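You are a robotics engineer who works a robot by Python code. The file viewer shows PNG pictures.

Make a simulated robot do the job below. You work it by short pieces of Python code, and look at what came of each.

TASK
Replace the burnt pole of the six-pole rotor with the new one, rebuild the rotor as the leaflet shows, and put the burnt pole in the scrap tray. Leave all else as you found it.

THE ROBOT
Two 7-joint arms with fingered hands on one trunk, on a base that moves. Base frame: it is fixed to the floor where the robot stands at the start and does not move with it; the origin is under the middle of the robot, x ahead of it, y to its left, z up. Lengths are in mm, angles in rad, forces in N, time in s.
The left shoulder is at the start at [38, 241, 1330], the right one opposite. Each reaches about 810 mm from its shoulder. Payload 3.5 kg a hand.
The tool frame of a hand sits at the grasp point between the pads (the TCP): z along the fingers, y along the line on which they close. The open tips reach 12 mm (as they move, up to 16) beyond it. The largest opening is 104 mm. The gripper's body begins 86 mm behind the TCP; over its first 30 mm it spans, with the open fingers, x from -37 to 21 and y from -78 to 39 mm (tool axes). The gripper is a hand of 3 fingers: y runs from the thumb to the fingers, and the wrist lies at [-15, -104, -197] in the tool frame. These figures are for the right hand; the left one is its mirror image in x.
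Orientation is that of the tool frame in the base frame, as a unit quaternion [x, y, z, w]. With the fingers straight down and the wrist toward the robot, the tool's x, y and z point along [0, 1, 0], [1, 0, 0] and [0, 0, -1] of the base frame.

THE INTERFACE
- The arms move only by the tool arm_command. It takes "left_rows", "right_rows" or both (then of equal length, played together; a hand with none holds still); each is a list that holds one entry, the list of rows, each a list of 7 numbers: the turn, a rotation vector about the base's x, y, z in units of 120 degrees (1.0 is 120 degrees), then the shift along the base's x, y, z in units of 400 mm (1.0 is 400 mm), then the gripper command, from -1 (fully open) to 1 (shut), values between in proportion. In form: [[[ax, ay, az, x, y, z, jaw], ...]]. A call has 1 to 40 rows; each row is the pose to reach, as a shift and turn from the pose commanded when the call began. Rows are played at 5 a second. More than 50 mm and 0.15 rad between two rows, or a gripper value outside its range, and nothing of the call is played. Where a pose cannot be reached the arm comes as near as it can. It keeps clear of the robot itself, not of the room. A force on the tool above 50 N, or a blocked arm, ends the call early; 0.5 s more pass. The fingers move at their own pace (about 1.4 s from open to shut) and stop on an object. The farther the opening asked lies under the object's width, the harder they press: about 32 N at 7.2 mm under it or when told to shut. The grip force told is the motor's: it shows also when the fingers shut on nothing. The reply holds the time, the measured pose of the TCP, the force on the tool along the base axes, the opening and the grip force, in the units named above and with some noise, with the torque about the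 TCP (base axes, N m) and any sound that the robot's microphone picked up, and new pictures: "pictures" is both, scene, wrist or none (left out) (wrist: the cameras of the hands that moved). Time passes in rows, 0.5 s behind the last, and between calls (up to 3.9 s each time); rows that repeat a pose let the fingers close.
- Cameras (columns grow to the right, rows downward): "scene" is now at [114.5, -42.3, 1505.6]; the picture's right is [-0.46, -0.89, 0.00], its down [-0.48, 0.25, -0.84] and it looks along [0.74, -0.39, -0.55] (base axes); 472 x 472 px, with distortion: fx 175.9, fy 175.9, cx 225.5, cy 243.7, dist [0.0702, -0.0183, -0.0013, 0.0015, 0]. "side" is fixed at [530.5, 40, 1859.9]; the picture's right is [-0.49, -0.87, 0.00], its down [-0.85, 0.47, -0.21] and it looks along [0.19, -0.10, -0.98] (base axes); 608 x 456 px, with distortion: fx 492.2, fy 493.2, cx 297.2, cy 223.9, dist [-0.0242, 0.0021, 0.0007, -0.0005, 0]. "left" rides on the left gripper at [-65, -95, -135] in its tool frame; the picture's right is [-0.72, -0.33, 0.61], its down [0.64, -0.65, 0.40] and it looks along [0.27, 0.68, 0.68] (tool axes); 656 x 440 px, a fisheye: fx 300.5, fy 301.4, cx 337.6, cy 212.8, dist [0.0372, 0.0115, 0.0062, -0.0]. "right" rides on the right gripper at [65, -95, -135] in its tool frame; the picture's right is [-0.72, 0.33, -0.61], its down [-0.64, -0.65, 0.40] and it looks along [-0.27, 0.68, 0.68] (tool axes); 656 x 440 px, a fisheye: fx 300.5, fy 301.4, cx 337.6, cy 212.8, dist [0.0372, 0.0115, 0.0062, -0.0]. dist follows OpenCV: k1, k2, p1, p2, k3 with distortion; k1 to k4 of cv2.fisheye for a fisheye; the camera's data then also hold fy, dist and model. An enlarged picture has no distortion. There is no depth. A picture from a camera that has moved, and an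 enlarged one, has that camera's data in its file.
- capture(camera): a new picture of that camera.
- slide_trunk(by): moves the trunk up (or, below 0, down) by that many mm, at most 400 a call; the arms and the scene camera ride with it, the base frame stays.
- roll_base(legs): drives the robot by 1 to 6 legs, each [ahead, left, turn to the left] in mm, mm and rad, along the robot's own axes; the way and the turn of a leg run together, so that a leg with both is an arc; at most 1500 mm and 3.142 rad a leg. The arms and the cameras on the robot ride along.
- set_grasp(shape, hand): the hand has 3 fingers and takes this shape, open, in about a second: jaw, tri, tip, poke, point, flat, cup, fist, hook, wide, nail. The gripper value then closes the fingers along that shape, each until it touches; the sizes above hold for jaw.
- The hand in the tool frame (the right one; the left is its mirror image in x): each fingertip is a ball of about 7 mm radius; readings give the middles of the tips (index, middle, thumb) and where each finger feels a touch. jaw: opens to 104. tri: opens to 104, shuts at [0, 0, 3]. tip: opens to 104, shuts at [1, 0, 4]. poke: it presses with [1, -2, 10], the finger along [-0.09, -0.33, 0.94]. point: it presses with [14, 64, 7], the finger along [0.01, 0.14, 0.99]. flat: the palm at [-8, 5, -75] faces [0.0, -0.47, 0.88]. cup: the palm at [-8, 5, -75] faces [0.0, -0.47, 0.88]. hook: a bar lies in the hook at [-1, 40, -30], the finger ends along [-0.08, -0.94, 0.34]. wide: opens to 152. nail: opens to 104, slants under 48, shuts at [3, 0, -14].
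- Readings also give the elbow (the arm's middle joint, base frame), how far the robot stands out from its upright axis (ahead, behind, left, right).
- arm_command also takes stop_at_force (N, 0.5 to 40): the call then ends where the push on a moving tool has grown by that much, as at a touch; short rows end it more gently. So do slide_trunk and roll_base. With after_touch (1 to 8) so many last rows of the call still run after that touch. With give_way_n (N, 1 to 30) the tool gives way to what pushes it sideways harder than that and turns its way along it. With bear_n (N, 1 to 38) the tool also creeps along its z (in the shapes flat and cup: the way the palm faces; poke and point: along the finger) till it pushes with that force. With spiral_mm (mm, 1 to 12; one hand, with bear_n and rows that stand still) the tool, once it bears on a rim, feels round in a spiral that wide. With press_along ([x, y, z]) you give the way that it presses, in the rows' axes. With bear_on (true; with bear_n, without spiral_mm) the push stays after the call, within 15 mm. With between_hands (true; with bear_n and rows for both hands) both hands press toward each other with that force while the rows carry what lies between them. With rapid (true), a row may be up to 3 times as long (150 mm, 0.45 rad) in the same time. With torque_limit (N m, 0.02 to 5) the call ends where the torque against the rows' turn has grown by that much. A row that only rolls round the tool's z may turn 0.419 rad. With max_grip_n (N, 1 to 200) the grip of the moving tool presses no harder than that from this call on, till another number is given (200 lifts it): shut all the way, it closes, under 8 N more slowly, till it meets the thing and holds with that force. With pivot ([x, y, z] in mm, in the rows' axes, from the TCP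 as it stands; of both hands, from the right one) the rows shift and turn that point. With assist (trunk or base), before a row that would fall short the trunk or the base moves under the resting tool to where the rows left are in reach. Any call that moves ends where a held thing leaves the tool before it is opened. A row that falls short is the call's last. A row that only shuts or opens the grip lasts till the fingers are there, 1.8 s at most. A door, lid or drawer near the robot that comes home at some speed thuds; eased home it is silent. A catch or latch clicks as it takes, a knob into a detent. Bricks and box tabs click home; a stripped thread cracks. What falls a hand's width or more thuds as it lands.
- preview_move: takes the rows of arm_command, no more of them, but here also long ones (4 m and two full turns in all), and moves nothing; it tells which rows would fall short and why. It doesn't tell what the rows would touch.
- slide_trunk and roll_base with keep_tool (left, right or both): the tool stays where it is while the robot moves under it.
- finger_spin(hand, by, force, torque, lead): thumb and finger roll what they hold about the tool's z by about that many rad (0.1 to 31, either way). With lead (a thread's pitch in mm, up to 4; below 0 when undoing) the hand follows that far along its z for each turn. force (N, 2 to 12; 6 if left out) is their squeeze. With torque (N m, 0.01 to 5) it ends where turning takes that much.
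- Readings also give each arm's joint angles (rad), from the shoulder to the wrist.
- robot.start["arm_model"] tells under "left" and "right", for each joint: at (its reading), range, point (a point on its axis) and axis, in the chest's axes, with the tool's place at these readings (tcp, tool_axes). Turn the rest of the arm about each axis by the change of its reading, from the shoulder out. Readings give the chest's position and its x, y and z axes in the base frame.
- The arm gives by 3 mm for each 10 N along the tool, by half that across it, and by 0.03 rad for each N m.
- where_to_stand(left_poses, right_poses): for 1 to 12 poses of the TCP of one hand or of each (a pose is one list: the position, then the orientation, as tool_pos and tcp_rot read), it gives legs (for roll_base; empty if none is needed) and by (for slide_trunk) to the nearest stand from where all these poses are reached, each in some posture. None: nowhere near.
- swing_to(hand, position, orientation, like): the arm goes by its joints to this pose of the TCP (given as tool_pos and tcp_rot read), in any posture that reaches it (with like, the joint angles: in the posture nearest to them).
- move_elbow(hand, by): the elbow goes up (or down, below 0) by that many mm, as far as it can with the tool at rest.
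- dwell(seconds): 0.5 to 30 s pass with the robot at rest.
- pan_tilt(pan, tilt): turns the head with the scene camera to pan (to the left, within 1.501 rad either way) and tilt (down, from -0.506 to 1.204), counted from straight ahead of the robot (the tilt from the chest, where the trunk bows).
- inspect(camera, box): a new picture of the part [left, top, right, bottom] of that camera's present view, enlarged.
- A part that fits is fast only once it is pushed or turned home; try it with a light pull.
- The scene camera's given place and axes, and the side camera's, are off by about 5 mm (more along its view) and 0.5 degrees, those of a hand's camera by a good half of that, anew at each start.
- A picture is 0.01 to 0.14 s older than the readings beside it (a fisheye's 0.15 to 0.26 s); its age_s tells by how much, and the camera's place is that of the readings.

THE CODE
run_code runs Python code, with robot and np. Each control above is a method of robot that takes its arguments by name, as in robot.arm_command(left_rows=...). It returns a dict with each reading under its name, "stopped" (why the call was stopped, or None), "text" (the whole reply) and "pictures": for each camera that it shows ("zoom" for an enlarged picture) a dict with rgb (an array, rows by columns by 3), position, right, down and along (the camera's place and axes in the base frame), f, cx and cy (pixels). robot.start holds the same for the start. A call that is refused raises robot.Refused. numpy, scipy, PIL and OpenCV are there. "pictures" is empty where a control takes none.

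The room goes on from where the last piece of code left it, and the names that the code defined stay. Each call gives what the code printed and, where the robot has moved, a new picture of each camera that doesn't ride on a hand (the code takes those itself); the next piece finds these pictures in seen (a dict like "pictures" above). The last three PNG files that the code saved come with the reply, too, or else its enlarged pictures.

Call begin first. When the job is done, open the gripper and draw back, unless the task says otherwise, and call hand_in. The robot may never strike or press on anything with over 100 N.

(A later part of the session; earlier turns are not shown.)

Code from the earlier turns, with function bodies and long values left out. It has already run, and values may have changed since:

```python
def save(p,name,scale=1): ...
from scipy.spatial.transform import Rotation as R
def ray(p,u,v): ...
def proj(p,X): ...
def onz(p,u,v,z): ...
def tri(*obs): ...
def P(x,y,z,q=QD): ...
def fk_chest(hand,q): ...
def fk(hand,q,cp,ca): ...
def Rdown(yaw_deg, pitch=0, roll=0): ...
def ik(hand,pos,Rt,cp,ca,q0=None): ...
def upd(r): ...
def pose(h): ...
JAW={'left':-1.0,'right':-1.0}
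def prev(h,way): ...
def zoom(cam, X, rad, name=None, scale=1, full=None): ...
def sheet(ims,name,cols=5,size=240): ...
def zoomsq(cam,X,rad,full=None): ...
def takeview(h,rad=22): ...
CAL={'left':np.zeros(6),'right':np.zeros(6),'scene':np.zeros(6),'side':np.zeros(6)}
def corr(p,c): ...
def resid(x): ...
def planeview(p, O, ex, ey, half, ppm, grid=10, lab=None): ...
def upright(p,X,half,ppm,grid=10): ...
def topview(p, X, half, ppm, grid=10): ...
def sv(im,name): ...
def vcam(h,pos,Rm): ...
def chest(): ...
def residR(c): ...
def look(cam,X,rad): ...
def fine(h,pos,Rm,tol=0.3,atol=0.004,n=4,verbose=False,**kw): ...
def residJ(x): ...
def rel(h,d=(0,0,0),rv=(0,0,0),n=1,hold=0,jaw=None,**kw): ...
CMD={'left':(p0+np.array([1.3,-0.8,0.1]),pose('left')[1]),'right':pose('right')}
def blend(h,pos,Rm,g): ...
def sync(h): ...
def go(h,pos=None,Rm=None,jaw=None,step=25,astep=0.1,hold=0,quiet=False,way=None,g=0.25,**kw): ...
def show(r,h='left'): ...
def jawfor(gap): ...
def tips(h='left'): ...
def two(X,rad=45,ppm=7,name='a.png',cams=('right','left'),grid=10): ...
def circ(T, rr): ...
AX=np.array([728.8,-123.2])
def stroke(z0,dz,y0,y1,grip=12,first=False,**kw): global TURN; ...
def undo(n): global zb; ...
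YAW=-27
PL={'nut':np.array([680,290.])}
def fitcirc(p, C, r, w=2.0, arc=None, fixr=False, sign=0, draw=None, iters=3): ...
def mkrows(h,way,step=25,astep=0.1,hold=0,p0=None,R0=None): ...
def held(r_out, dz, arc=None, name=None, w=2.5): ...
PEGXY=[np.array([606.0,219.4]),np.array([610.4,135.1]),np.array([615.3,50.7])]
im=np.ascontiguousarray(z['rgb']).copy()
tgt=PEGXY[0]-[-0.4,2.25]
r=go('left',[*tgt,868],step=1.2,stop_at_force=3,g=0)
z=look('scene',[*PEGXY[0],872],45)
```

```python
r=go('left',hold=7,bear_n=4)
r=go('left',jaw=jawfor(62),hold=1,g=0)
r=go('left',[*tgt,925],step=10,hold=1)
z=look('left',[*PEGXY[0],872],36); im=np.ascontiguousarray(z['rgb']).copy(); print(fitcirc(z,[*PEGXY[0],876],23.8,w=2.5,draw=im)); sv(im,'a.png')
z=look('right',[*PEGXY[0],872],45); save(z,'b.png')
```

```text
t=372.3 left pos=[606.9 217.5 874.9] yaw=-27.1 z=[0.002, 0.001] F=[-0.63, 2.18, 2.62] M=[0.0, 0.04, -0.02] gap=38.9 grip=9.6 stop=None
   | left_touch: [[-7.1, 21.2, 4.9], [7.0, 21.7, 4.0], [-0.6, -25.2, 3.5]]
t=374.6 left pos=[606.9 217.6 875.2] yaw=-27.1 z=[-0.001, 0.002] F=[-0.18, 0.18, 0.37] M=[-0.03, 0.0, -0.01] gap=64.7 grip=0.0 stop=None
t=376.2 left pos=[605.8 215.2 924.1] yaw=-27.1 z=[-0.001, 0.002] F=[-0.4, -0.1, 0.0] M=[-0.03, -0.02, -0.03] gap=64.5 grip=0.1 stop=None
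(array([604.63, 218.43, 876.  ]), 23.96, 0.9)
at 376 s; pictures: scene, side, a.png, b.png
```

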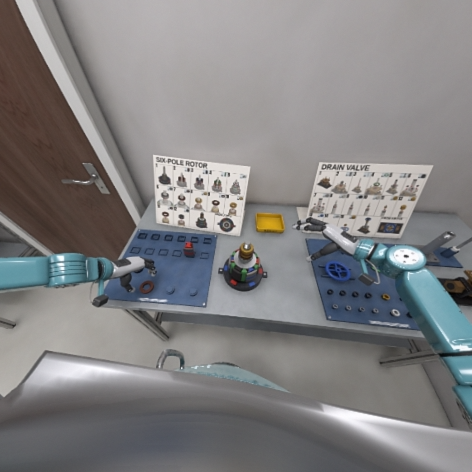

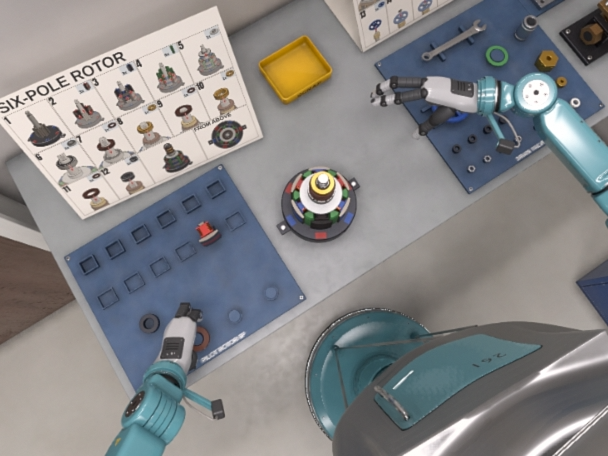

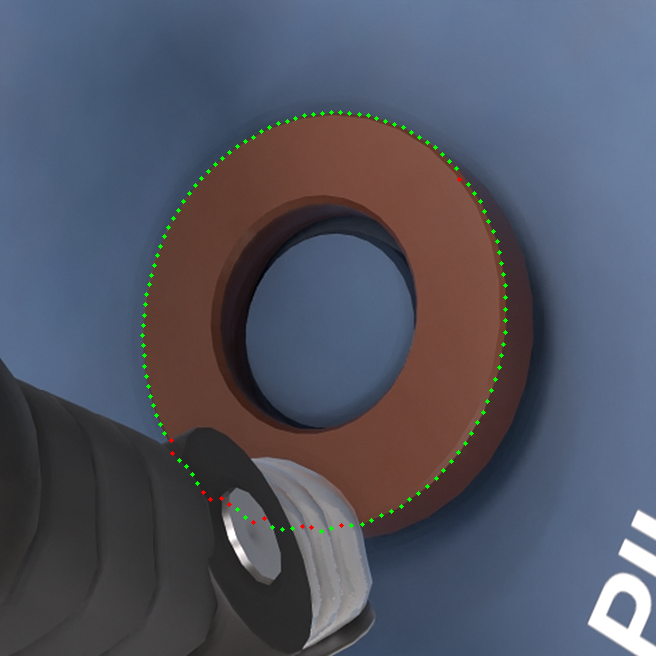

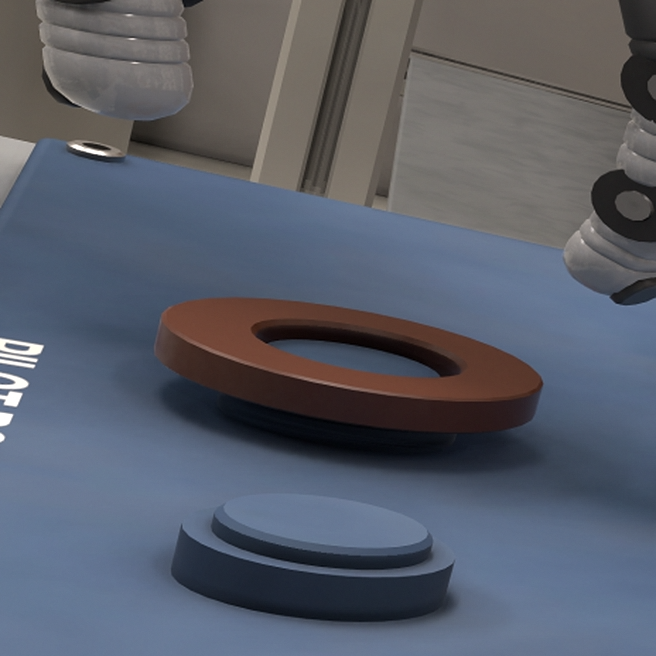

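```python
def take_off(ztcp,rr,open_gap,zup,grip=10,zhover=1075):
    r=go('left',way=[([pose('left')[0][0],pose('left')[0][1],960],None,jawfor(open_gap)),([680,30,1085],None,None),([*AX,1085],Rdown(YAW),None),([*AX,zhover],None,None)],step=25,hold=1,quiet=True)
    assert not r['stopped']
    r=go('left',[*AX,ztcp],step=8,stop_at_force=4,hold=2)
    assert not r['stopped']
    print('tips z',tips()[:,2])
    r=go('left',jaw=1,hold=2,g=0,max_grip_n=grip); print(circ(tips(),rr),tips()[:,2])
    two([*AX,ztcp],name='a.png')
def lift_off(zup,rr,step=4):
    z0=CMD['left'][0][2]
    r=go('left',[*AX,z0+6],step=2,hold=2,g=0,stop_at_force=8)
    if r['stopped']: return
    r=go('left',[*AX,zup],step=step,hold=3,stop_at_force=6,g=0.1)
    print(circ(tips(),rr),r['left_fingertips'])
    two([*AX,pose('left')[0][2]-18],name='b.png')
take_off(1023,21,58,1072)
lift_off(1070,21)
```

```text
t=383.1 left pos=[ 730.4 -123.6 1022.2] yaw=-27.1 z=[-0.001, 0.002] F=[-0.12, -0.06, 0.08] M=[0.02, 0.01, -0.02] gap=60.3 grip=0.0 stop=None
tips z [1017.93 1018.85 1018.56]
t=384.9 left pos=[ 730.9 -123.7 1022.1] yaw=-27.1 z=[-0.001, 0.002] F=[0.59, -0.22, 0.18] M=[-0.03, -0.01, -0.03] gap=33.6 grip=9.9 stop=None
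   | left_touch: [[-8.3, 18.2, 3.5], [6.3, 19.8, 7.0], [0.2, -22.7, 2.8]]
[ 730.53 -123.35   -2.58] [1018.05 1018.07 1018.65]
t=386.3 left pos=[ 731.2 -124.1 1029. ] yaw=-27.1 z=[-0.001, 0.002] F=[0.39, -0.35, -0.58] M=[0.04, 0.0, 0.0] gap=33.3 grip=9.4 stop=None
   | left_touch: [[-7.4, 18.0, 3.7], [7.1, 18.7, 4.6], [-0.6, -21.6, 2.4]]
t=389.3 left pos=[ 730.5 -123.4 1069.5] yaw=-27.1 z=[-0.001, 0.002] F=[0.01, 0.08, -1.31] M=[0.01, -0.02, 0.0] gap=33.7 grip=9.9 stop=None
   | left_touch: [[-7.8, 16.8, 3.8], [7.4, 16.5, 4.0], [-0.3, -22.4, 3.5]]
[ 729.66 -123.06   -2.98] [[-8.9, 22.2, 3.1], [8.2, 22.4, 3.6], [-1.1, -26.9, 4.0]]
at 389 s; pictures: scene, side, a.png, b.png
```

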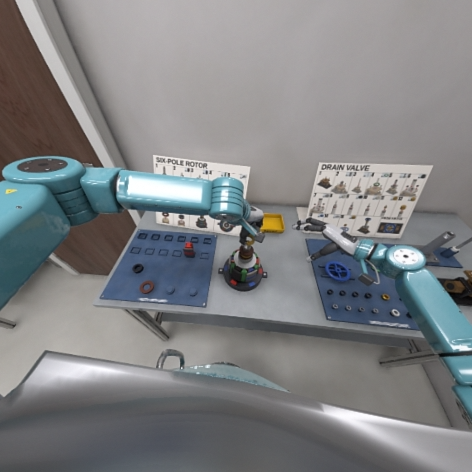

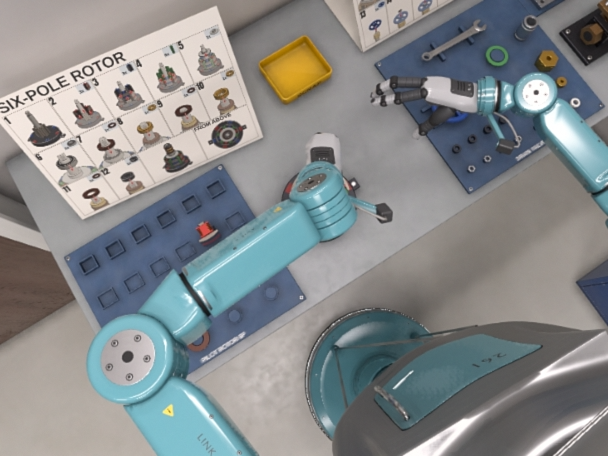

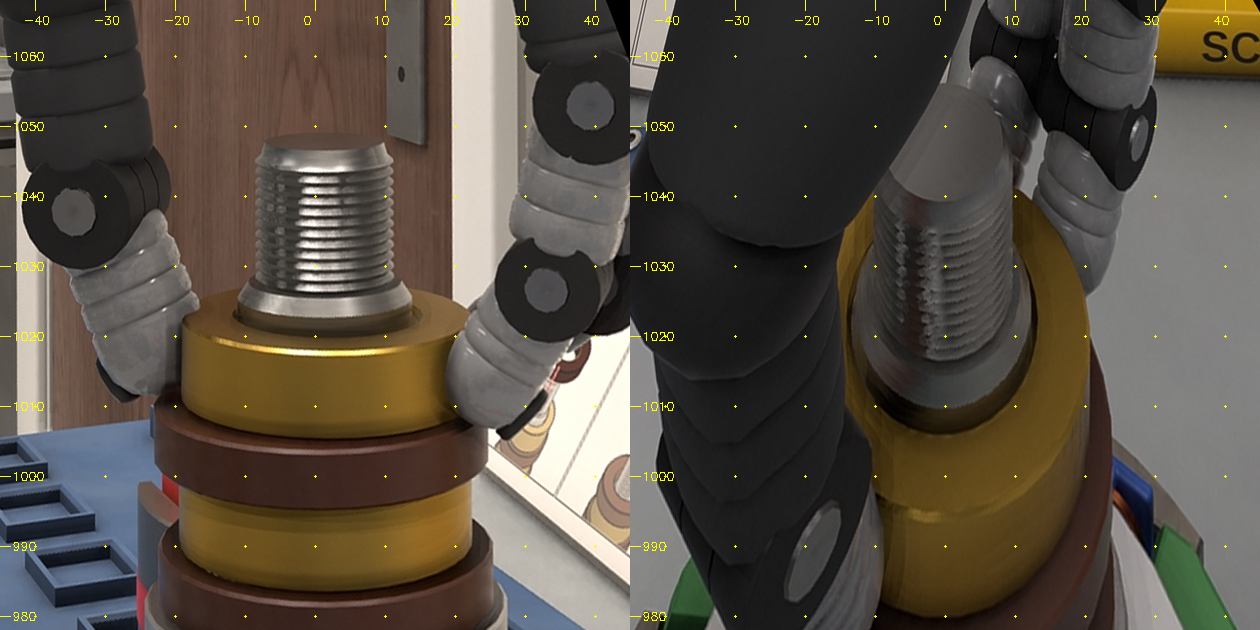

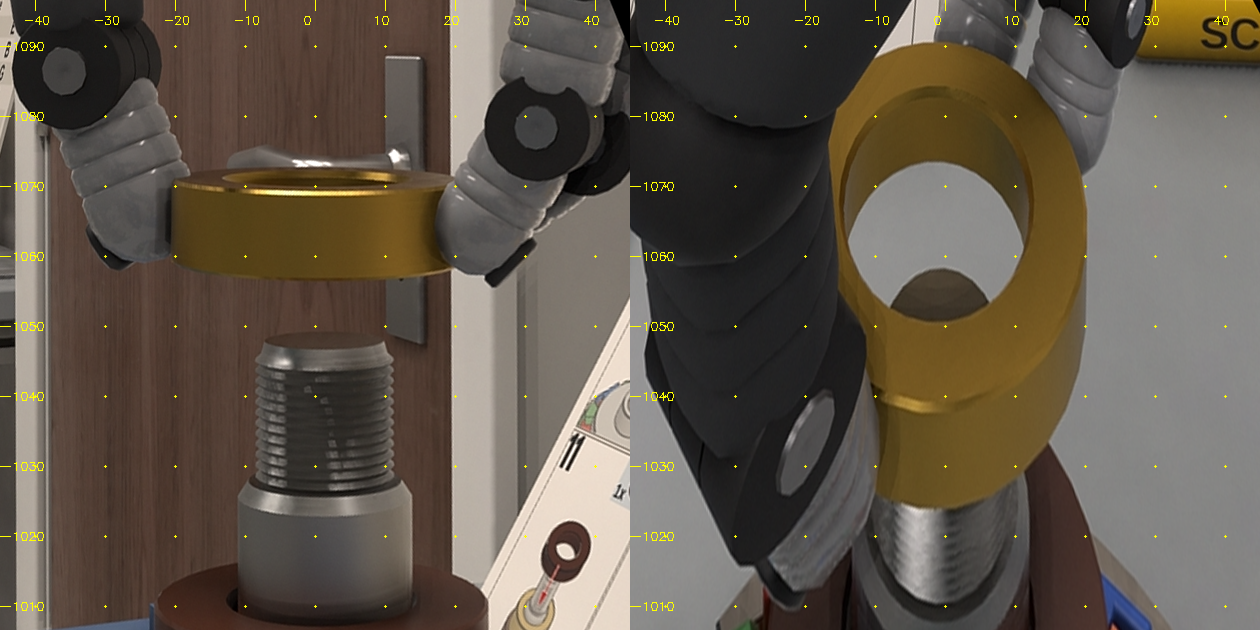

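```python
def put_mat(name,xy,rr,open_gap,zc=870,zstart=1085):
    r=go('left',way=[([*AX,zstart],None,None),([690,30,zstart-10],None,None),([*xy,960],None,None),([*xy,zc+10],None,None)],step=20,hold=2,quiet=True)
    assert not r['stopped']
    r=go('left',[*xy,zc-8],step=1.2,stop_at_force=3,g=0)
    assert r['stopped'] and 'changed by' in r['stopped']
    PL[name]=circ(tips(),rr)[:2]; print(name,PL[name])
    r=go('left',jaw=jawfor(open_gap),hold=1,g=0,quiet=True)
    r=go('left',[*xy,zc+55],step=10,hold=1,quiet=True)
    z=look('left',[*PL[name],866],rr+20); save(z,'c.png')
put_mat('brass1',[690,232],21,56)
take_off(1010.8,24,64,1066)
lift_off(1066,24)
```

```text
t=397.5 left pos=[690.6 232.4 870.4] yaw=-27.1 z=[-0.001, 0.002] F=[0.1, 1.4, 1.1] M=[0.01, 0.05, 0.01] gap=33.1 grip=9.8 stop=stopped in row 11 (left hand): the force on the tool changed by as much as was asked; the commanded pose now lies on the row's line, as far along as the tool got
   | left_touch: [[-7.7, 17.9, 5.3], [7.0, 17.4, 3.8], [-0.2, -24.1, 4.5]]
   | stopped in row 11 (left hand): the force on the tool changed by as much as was asked; the commanded pose now lies on the row's line, as far along as the tool got
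brass1 [689.27 233.  ]
t=408.3 left pos=[ 729.5 -123.1 1010.5] yaw=-27.1 z=[-0.001, 0.002] F=[0.29, -0.42, -0.05] M=[-0.06, 0.02, 0.02] gap=64.3 grip=0.1 stop=None
tips z [1006.33 1005.94 1007.97]
t=410.1 left pos=[ 729.5 -123.2 1010.6] yaw=-27.1 z=[-0.001, 0.002] F=[0.28, -0.17, 0.02] M=[-0.03, -0.04, -0.01] gap=40.1 grip=10.0 stop=None
   | left_touch: [[-8.1, 21.4, 3.9], [7.2, 21.8, 3.9], [-0.1, -25.7, 2.9]]
[ 729.6  -122.87   -2.96] [1006.15 1007.26 1008.45]
t=411.5 left pos=[ 728.9 -123.2 1016. ] yaw=-27.1 z=[-0.001, 0.002] F=[0.94, -0.33, -0.18] M=[-0.01, -0.04, 0.03] gap=40.0 grip=9.9 stop=None
   | left_touch: [[-8.1, 21.2, 3.8], [7.2, 21.9, 4.2], [-1.1, -25.3, 3.0]]
t=414.9 left pos=[ 728.2 -123.8 1065.4] yaw=-27.1 z=[-0.001, 0.002] F=[0.12, 0.09, -0.4] M=[-0.02, 0.01, 0.02] gap=39.9 grip=10.0 stop=None
   | left_touch: [[-8.5, 21.2, 4.1], [7.4, 21.7, 3.9], [0.0, -25.0, 3.0]]
[ 728.3  -123.47   -2.96] [[-9.2, 26.0, 4.4], [9.0, 26.3, 3.4], [0.1, -29.1, 2.2]]
at 415 s; pictures: scene, side, c.png, a.png, b.png
```

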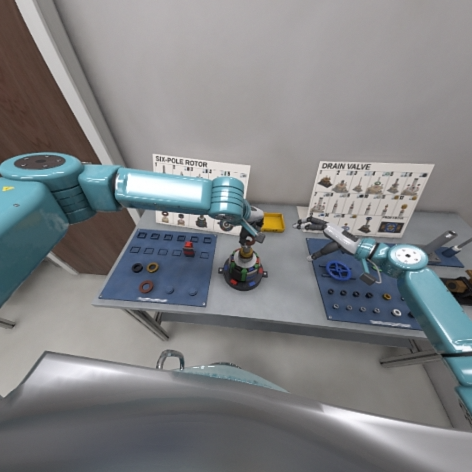

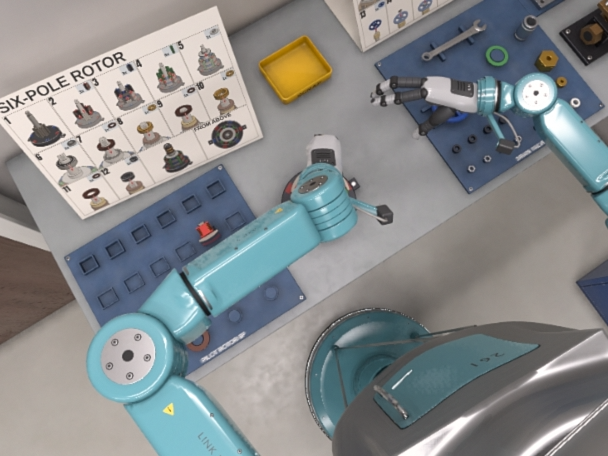

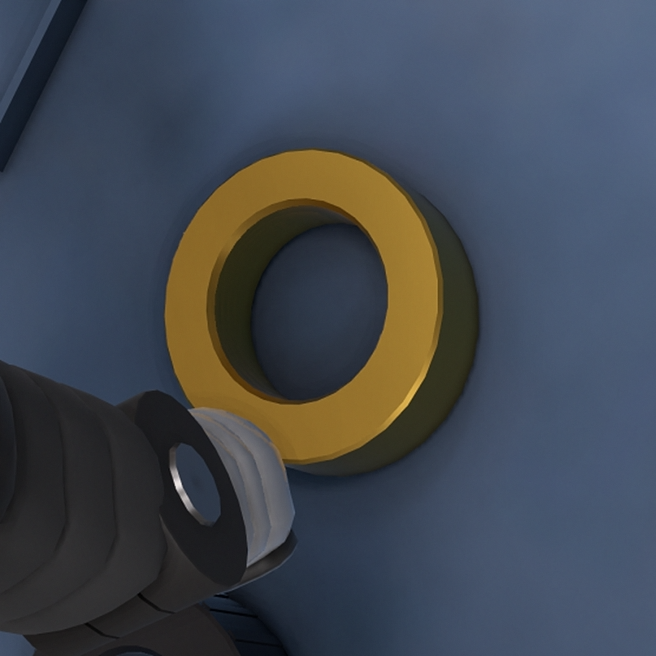

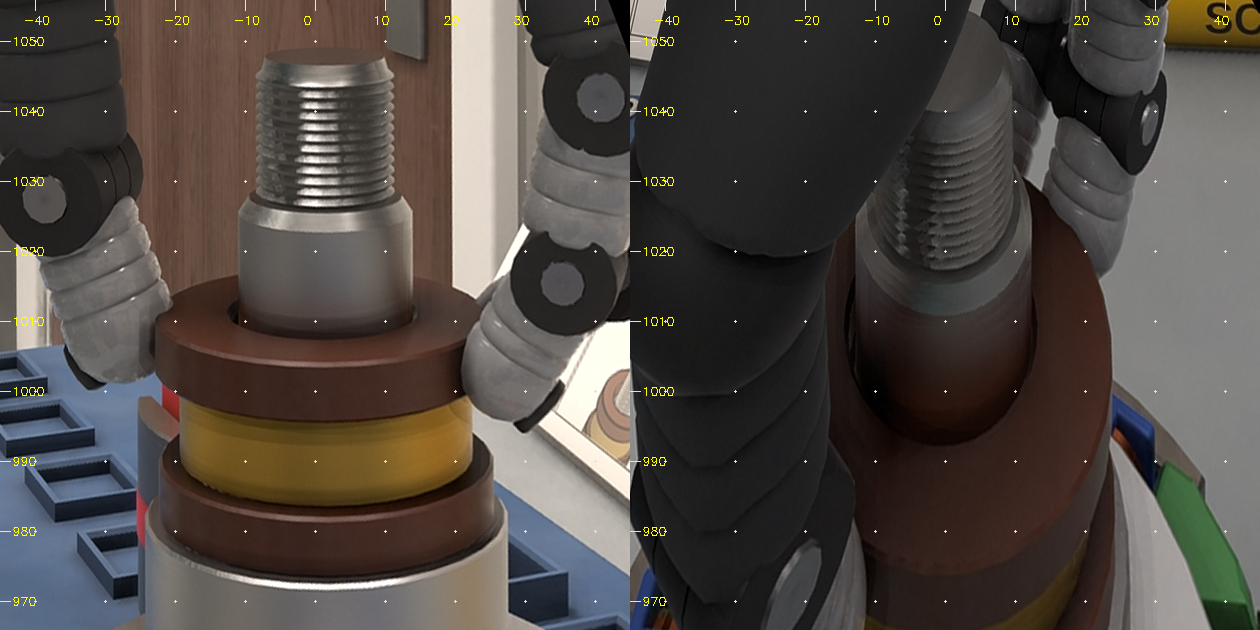

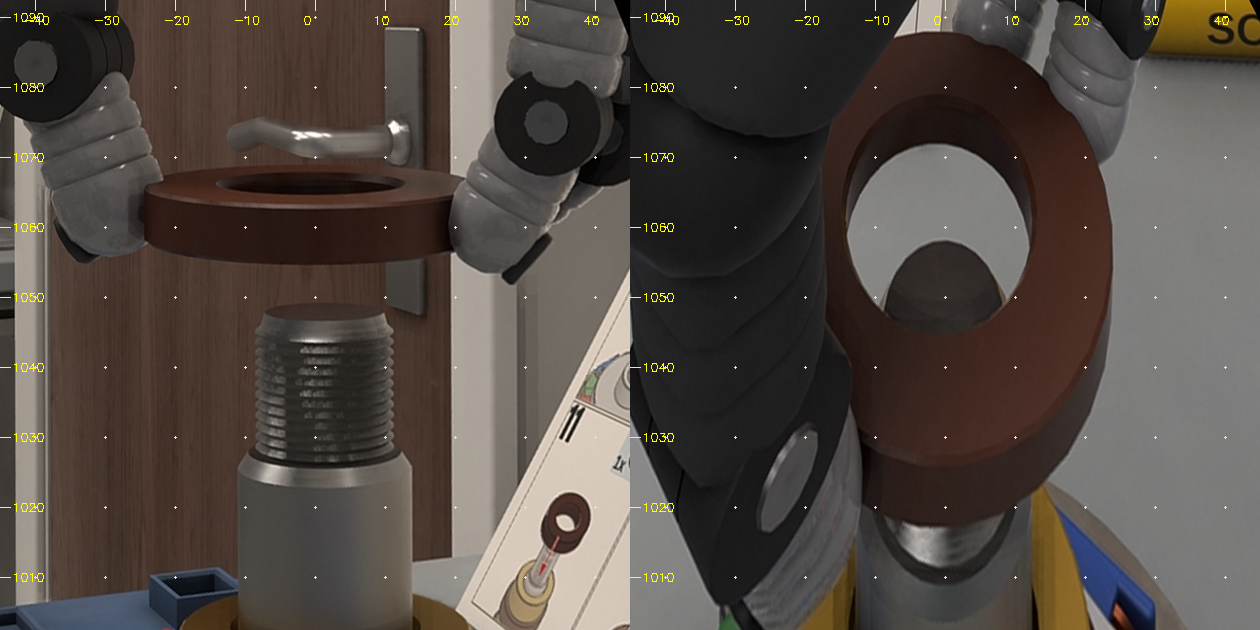

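```python
def put_peg(i,dz=0.0):
    xy=PEGXY[i]
    r=go('left',way=[([*AX,1085],None,None),([680,30,1070],None,None),([*xy,960],None,None),([*xy,900],None,None)],step=20,hold=2,quiet=True)
    assert not r['stopped']
    o,rr,q=held(23.8,dz); print('held',o,rr,q)
    assert q>0.5 and np.linalg.norm(o[:2])<5
    tgt=xy-o[:2]
    r=go('left',[*tgt,884],step=10,hold=2,quiet=True)
    r=go('left',[*tgt,868],step=1.2,stop_at_force=3,g=0)
    r=go('left',hold=7,bear_n=4)
    if pose('left')[0][2]>877-dz: 
        print('not seated'); save(look('left',[*xy,872],36),'c.png'); return False
    r=go('left',jaw=jawfor(62),hold=1,g=0,quiet=True)
    r=go('left',[*tgt,925],step=10,hold=1,quiet=True)
    z=look('left',[*xy,872],36); im=np.ascontiguousarray(z['rgb']).copy(); print(fitcirc(z,[*xy,874.6],23.8,w=2.5,draw=im)); sv(im,'c.png')
    return True
if put_peg(1,0.3):
    take_off(1003.3,21,58,1070)
    lift_off(1070,21)
```

```text
held [-1.32  0.46  0.3 ] 22.4 0.47
Traceback (most recent call last):
  File "code37", line 18, in <module>
    if put_peg(1,0.3):
       ~~~~~~~^^^^^^^
  File "code37", line 7, in put_peg
    assert q>0.5 and np.linalg.norm(o[:2])<5
           ^^^^^^^^^^^^^^^^^^^^^^^^^^^^^^^^^
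AssertionError
at 420 s; pictures: scene, side, 431_zoom.png
```

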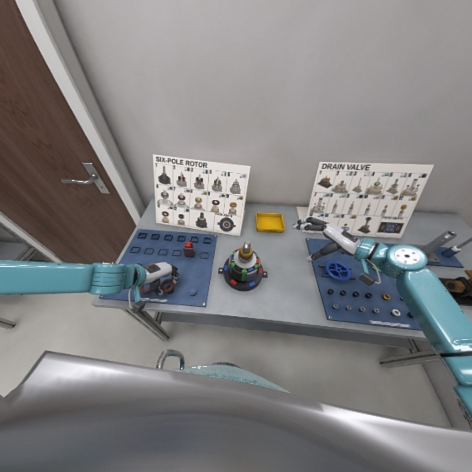

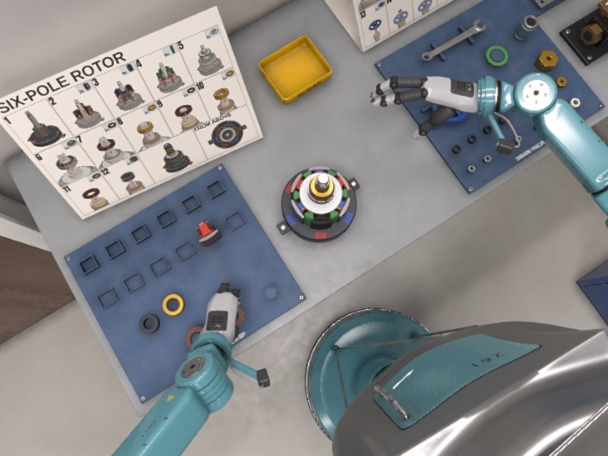

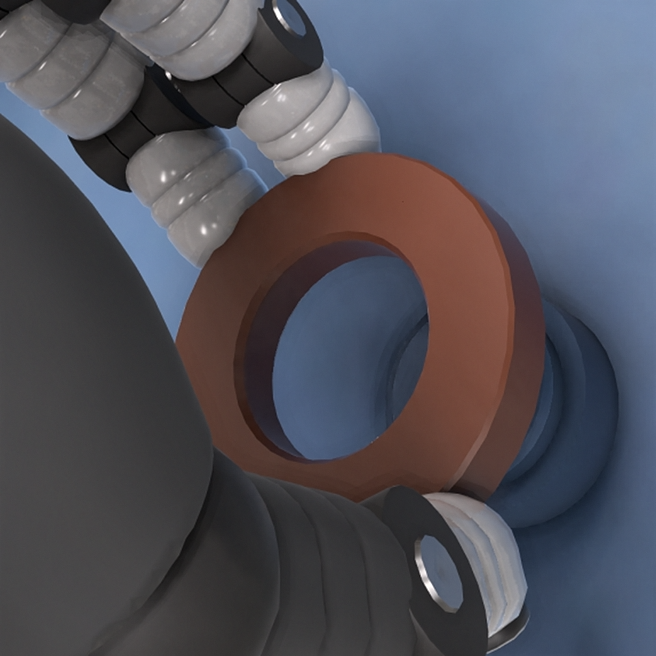

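```python
def fitbest(z,C,r,arc=None,span=3,name=None,fixr=True):
    best=None
    for dx in np.arange(-span,span+.1,1.5):
        for dy in np.arange(-span,span+.1,1.5):
            res=fitcirc(z,np.array(C)+[dx,dy,0],r,w=1.2,arc=arc,fixr=fixr,iters=3)
            if best is None or res[2]>best[2]: best=res
    im=np.ascontiguousarray(z['rgb']).astype(np.uint8).copy()
    res=fitcirc(z,best[0],r,w=0.7,arc=arc,draw=im,iters=2)
    if name: sv(im,name)
    return res
def held(r_out,dz,name=None):
    p,Rm=pose('left'); C=p+[-0.5,1.5,dz]; z=look('left',C,r_out+12)
    C2,rr,q=fitbest(z,C,r_out,arc=(175,400),name=name)
    return C2-p,rr,q
def put_peg(i,dz=0.0,travel=True):
    xy=PEGXY[i]
    if travel:
        r=go('left',way=[([*AX,1085],None,None),([680,30,1070],None,None),([*xy,960],None,None),([*xy,900],None,None)],step=20,hold=2,quiet=True)
        assert not r['stopped']
    o,rr,q=held(23.8,dz); print('held',o,rr,q)
    assert q>0.6 and np.linalg.norm(o[:2])<5
    tgt=xy-o[:2]
    r=go('left',[*tgt,884],step=10,hold=2,quiet=True)
    r=go('left',[*tgt,868],step=1.2,stop_at_force=3,g=0)
    r=go('left',hold=7,bear_n=4)
    if pose('left')[0][2]>876.7-dz: 
        print('not seated'); save(look('left',[*xy,872],36),'c.png'); return False
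    r=go('left',jaw=jawfor(62),hold=1,g=0,quiet=True)
    r=go('left',[*tgt,925],step=10,hold=1,quiet=True)
    z=look('left',[*xy,872],36); print(fitbest(z,[*xy,874.6],23.8,name='c.png'))
    return True
if put_peg(1,0.0,travel=False):
    take_off(1003.3,21,58,1070)
    lift_off(1070,21)
```

```text
held [-0.45  1.92  0.  ] 23.87 0.72
t=423.7 left pos=[612.1 133.7 875.7] yaw=-27.1 z=[-0.001, 0.002] F=[-0.5, 0.4, 1.5] M=[-0.03, 0.0, -0.01] gap=39.5 grip=10.6 stop=stopped in row 11 (left hand): the force on the tool changed by as much as was asked; the commanded pose now lies on the row's line, as far along as the tool got
   | left_touch: [[-8.5, 20.0, 4.2], [7.2, 21.2, 4.0], [1.1, -24.9, 2.8]]
   | stopped in row 11 (left hand): the force on the tool changed by as much as was asked; the commanded pose now lies on the row's line, as far along as the tool got
t=425.5 left pos=[611.7 132.7 873.7] yaw=-27.1 z=[0.002, 0.001] F=[1.21, 0.63, 3.22] M=[-0.01, 0.01, -0.02] gap=39.8 grip=9.9 stop=None
   | left_touch: [[-7.6, 20.2, 3.6], [7.1, 20.6, 4.3], [0.5, -26.7, 3.0]]
(array([609.94, 134.77, 874.6 ]), 24.0, 0.87)
t=436.5 left pos=[ 727.9 -121.7 1003.9] yaw=-26.7 z=[-0.001, -0.006] F=[-0.09, -0.19, -0.32] M=[0.0, -0.02, 0.02] gap=58.0 grip=0.0 stop=None
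tips z [ 999.69  999.9  1000.65]
t=438.3 left pos=[ 729.2 -122.7 1003.5] yaw=-26.7 z=[-0.001, -0.006] F=[0.66, -0.22, 0.24] M=[0.04, 0.0, -0.03] gap=35.8 grip=10.1 stop=None
   | left_touch: [[-7.2, 19.2, 4.3], [7.7, 19.8, 3.8], [-0.2, -21.6, 2.8]]
[ 729.29 -123.45   -2.06] [1000.38  999.58 1000.26]
t=439.7 left pos=[ 729.5 -123.2 1008.8] yaw=-26.7 z=[-0.001, -0.006] F=[0.86, 0.23, -0.88] M=[0.01, 0.02, 0.02] gap=35.5 grip=9.9 stop=None
   | left_touch: [[-7.8, 19.2, 3.7], [8.1, 19.0, 4.7], [0.1, -21.0, 2.7]]
t=443.9 left pos=[ 728.1 -123.5 1069.7] yaw=-26.7 z=[-0.001, -0.006] F=[-0.07, 0.05, -0.72] M=[-0.01, 0.0, -0.01] gap=35.0 grip=10.1 stop=None
   | left_touch: [[-7.0, 19.2, 4.3], [7.2, 18.8, 4.4], [0.1, -21.7, 2.5]]
[ 728.19 -124.25   -2.06] [[-9.4, 24.5, 3.2], [9.2, 24.1, 3.9], [0.6, -26.5, 3.2]]
at 444 s; pictures: scene, side, c.png, a.png, b.png
```

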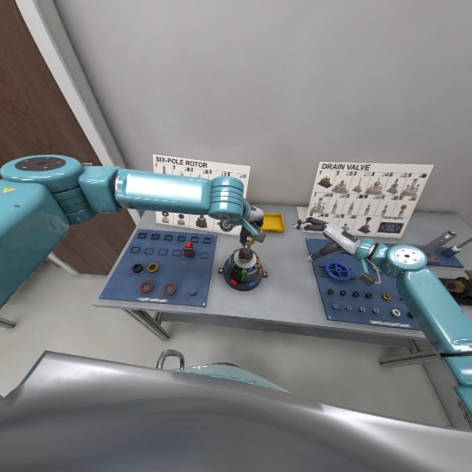

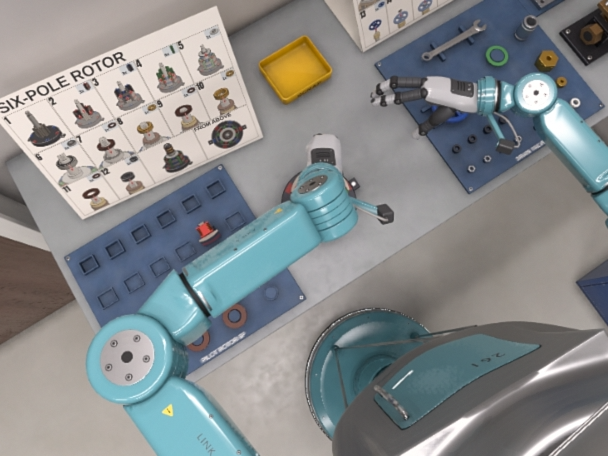

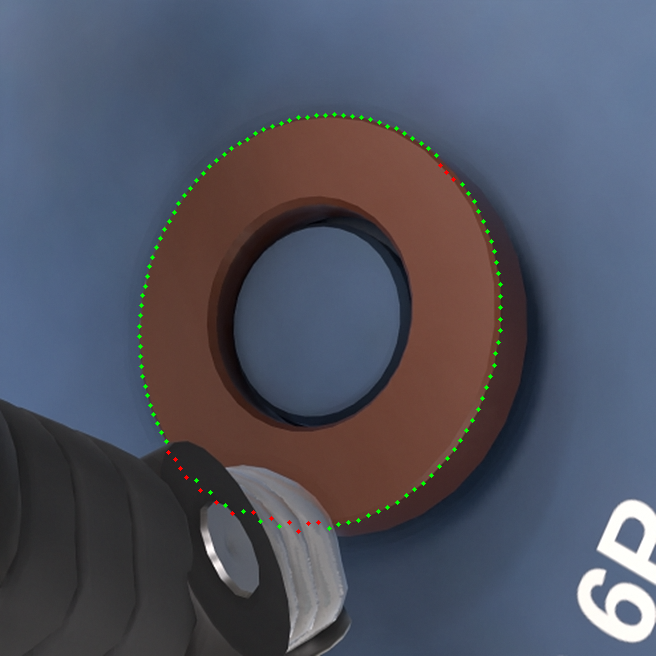

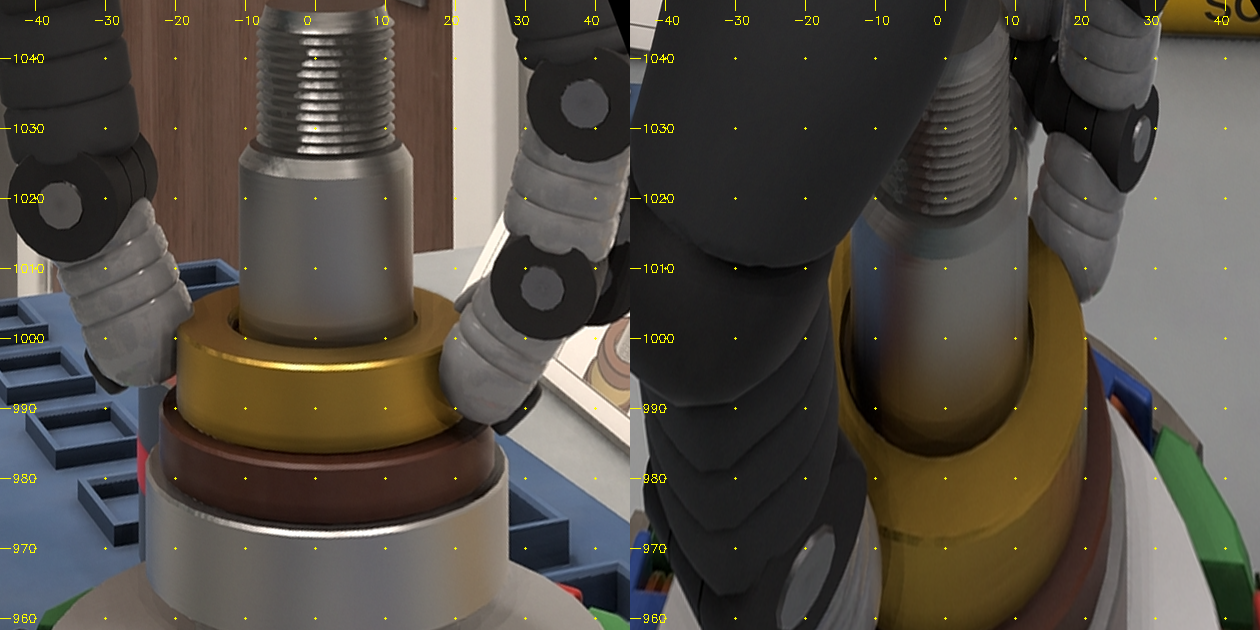

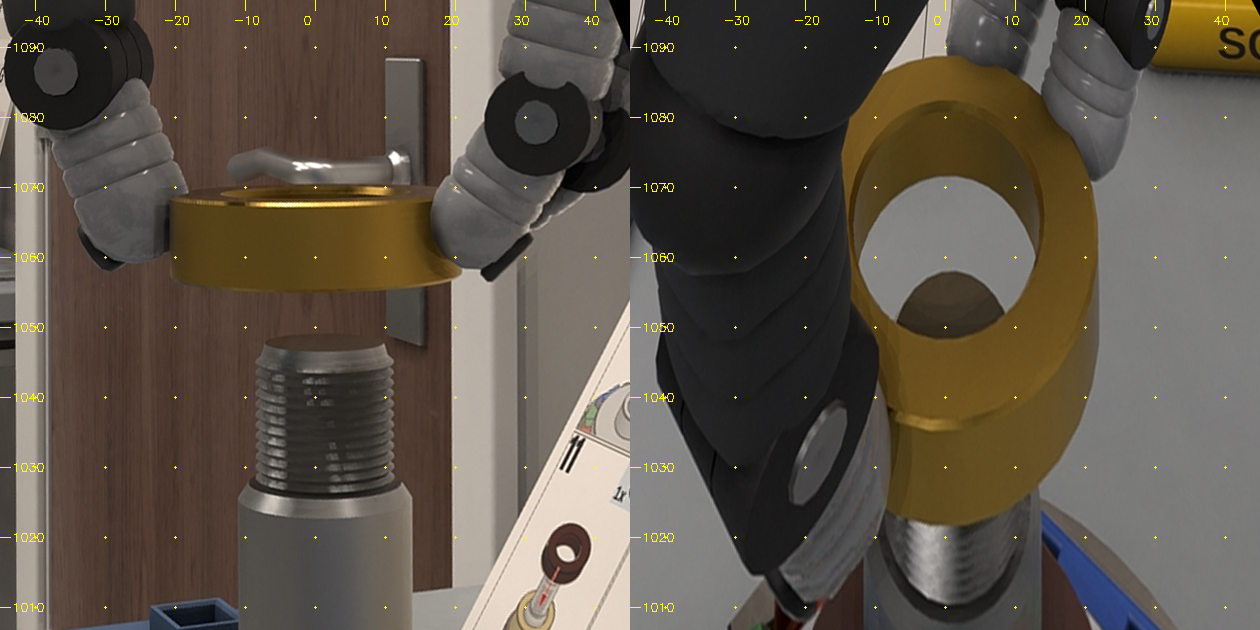

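```python
r=go('left',[*AX,1072],hold=1,quiet=True)
fr=corr(robot.capture(camera='right')['pictures']['right'],CAL['right']); save(fr,'a.png',1.5)
p,Rm=pose('left')
z=look('right',[*AX,1120],62)
src=z if z is not None else fr
sv(planeview(src,p+[0,0,50],Rm[:,1],[0,0,1],(70,70),6,10,lab=(0,50)),'b.png')
```

```text
at 444 s; pictures: scene, side, a.png, b.png
```

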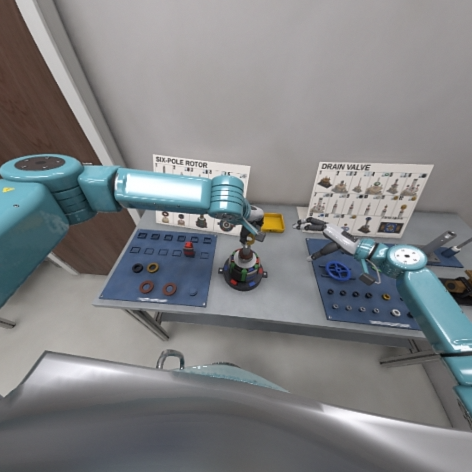

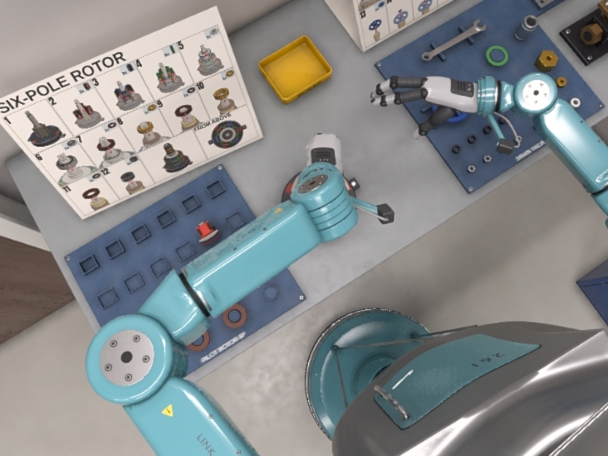

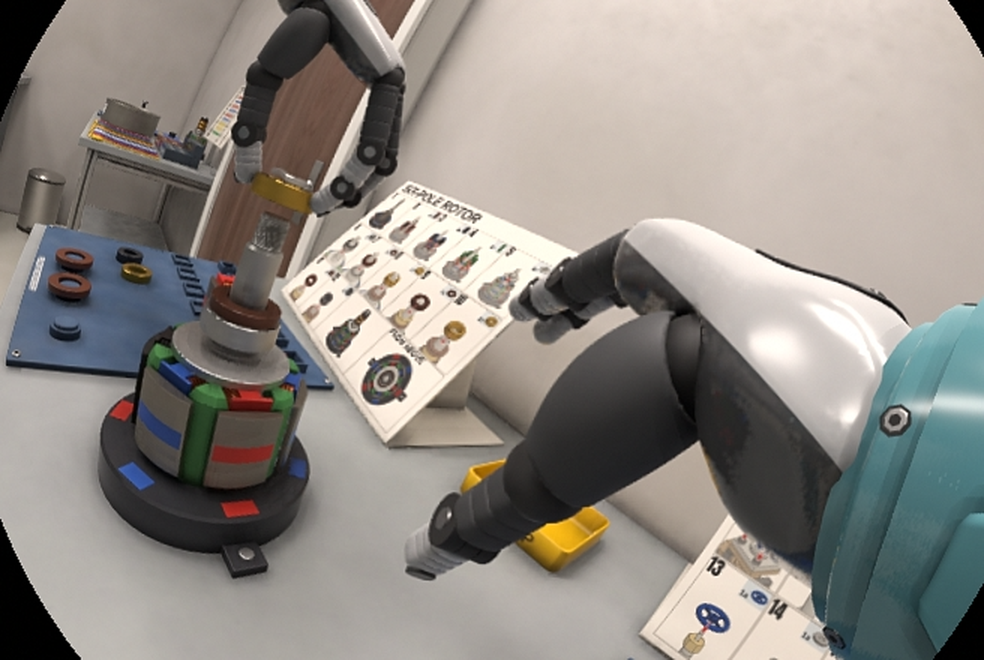

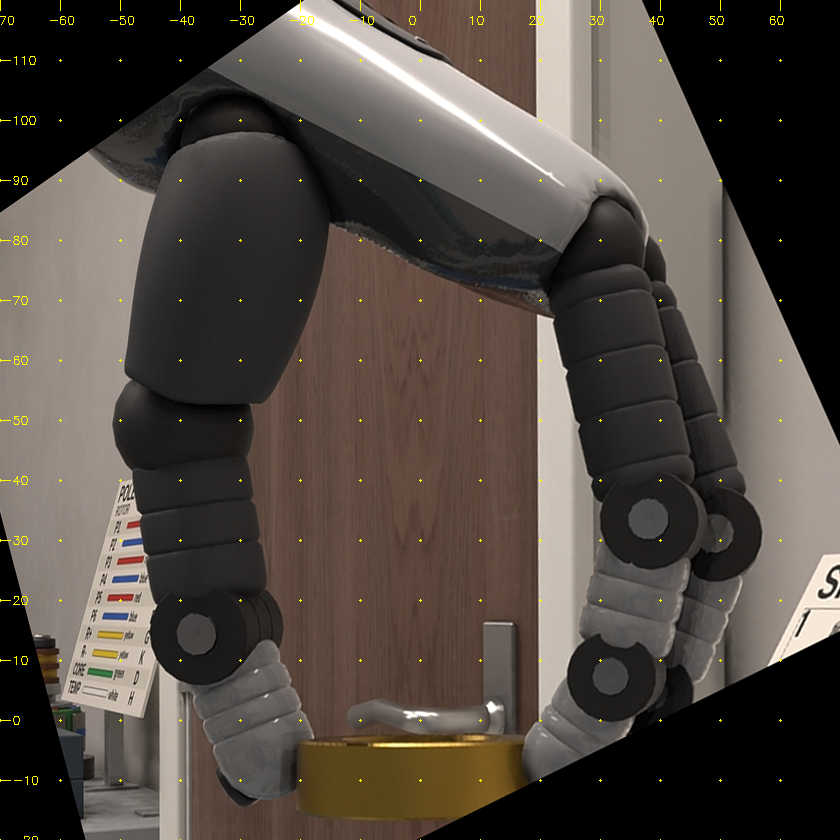

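```python
put_mat('brass2',[690,177],21,56)
take_off(992.6,24,64,1068)
lift_off(1068,24)
```

```text
t=452.1 left pos=[690.2 177.8 871.4] yaw=-26.7 z=[-0.001, -0.006] F=[0.8, 1.1, 0.1] M=[0.0, 0.0, 0.04] gap=33.7 grip=9.6 stop=stopped in row 11 (left hand): the force on the tool changed by as much as was asked; the commanded pose now lies on the row's line, as far along as the tool got
   | left_touch: [[-6.9, 19.6, 4.8], [6.1, 19.4, 4.1], [0.5, -21.5, 3.0]]
   | stopped in row 11 (left hand): the force on the tool changed by as much as was asked; the commanded pose now lies on the row's line, as far along as the tool got
brass2 [689.7  177.79]
t=463.2 left pos=[ 729.9 -124.9  993.1] yaw=-27.2 z=[0.003, 0.002] F=[0.3, 0.02, -0.23] M=[-0.03, -0.02, 0.0] gap=64.2 grip=0.0 stop=None
tips z [989.15 988.91 990.32]
t=465.0 left pos=[ 730.1 -125.2  993.4] yaw=-27.2 z=[0.003, 0.002] F=[0.48, -0.34, 0.25] M=[-0.02, -0.04, -0.02] gap=41.1 grip=9.8 stop=None
   | left_touch: [[-6.9, 21.5, 4.0], [7.5, 23.0, 5.0], [-0.1, -24.6, 2.8]]
[ 730.12 -123.44   -2.26] [989.12 989.28 990.44]
t=466.4 left pos=[ 729.3 -123.8  999.3] yaw=-27.2 z=[0.003, 0.002] F=[0.69, -1.81, -1.61] M=[0.01, 0.0, 0.0] gap=40.8 grip=9.8 stop=None
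   | left_touch: [[-7.2, 21.6, 4.0], [6.6, 22.4, 4.4], [-0.2, -24.3, 2.4]]
t=470.8 left pos=[ 729.  -123.9 1069.3] yaw=-27.2 z=[0.003, 0.002] F=[0.05, 0.46, -0.35] M=[-0.03, 0.0, 0.02] gap=40.2 grip=10.0 stop=None
   | left_touch: [[-6.6, 20.9, 3.8], [6.9, 22.1, 3.9], [0.1, -24.8, 2.8]]
[ 729.41 -122.37   -2.7 ] [[-8.5, 25.8, 4.3], [8.0, 26.9, 4.2], [0.0, -29.6, 2.8]]
at 471 s; pictures: scene, side, c.png, a.png, b.png
```

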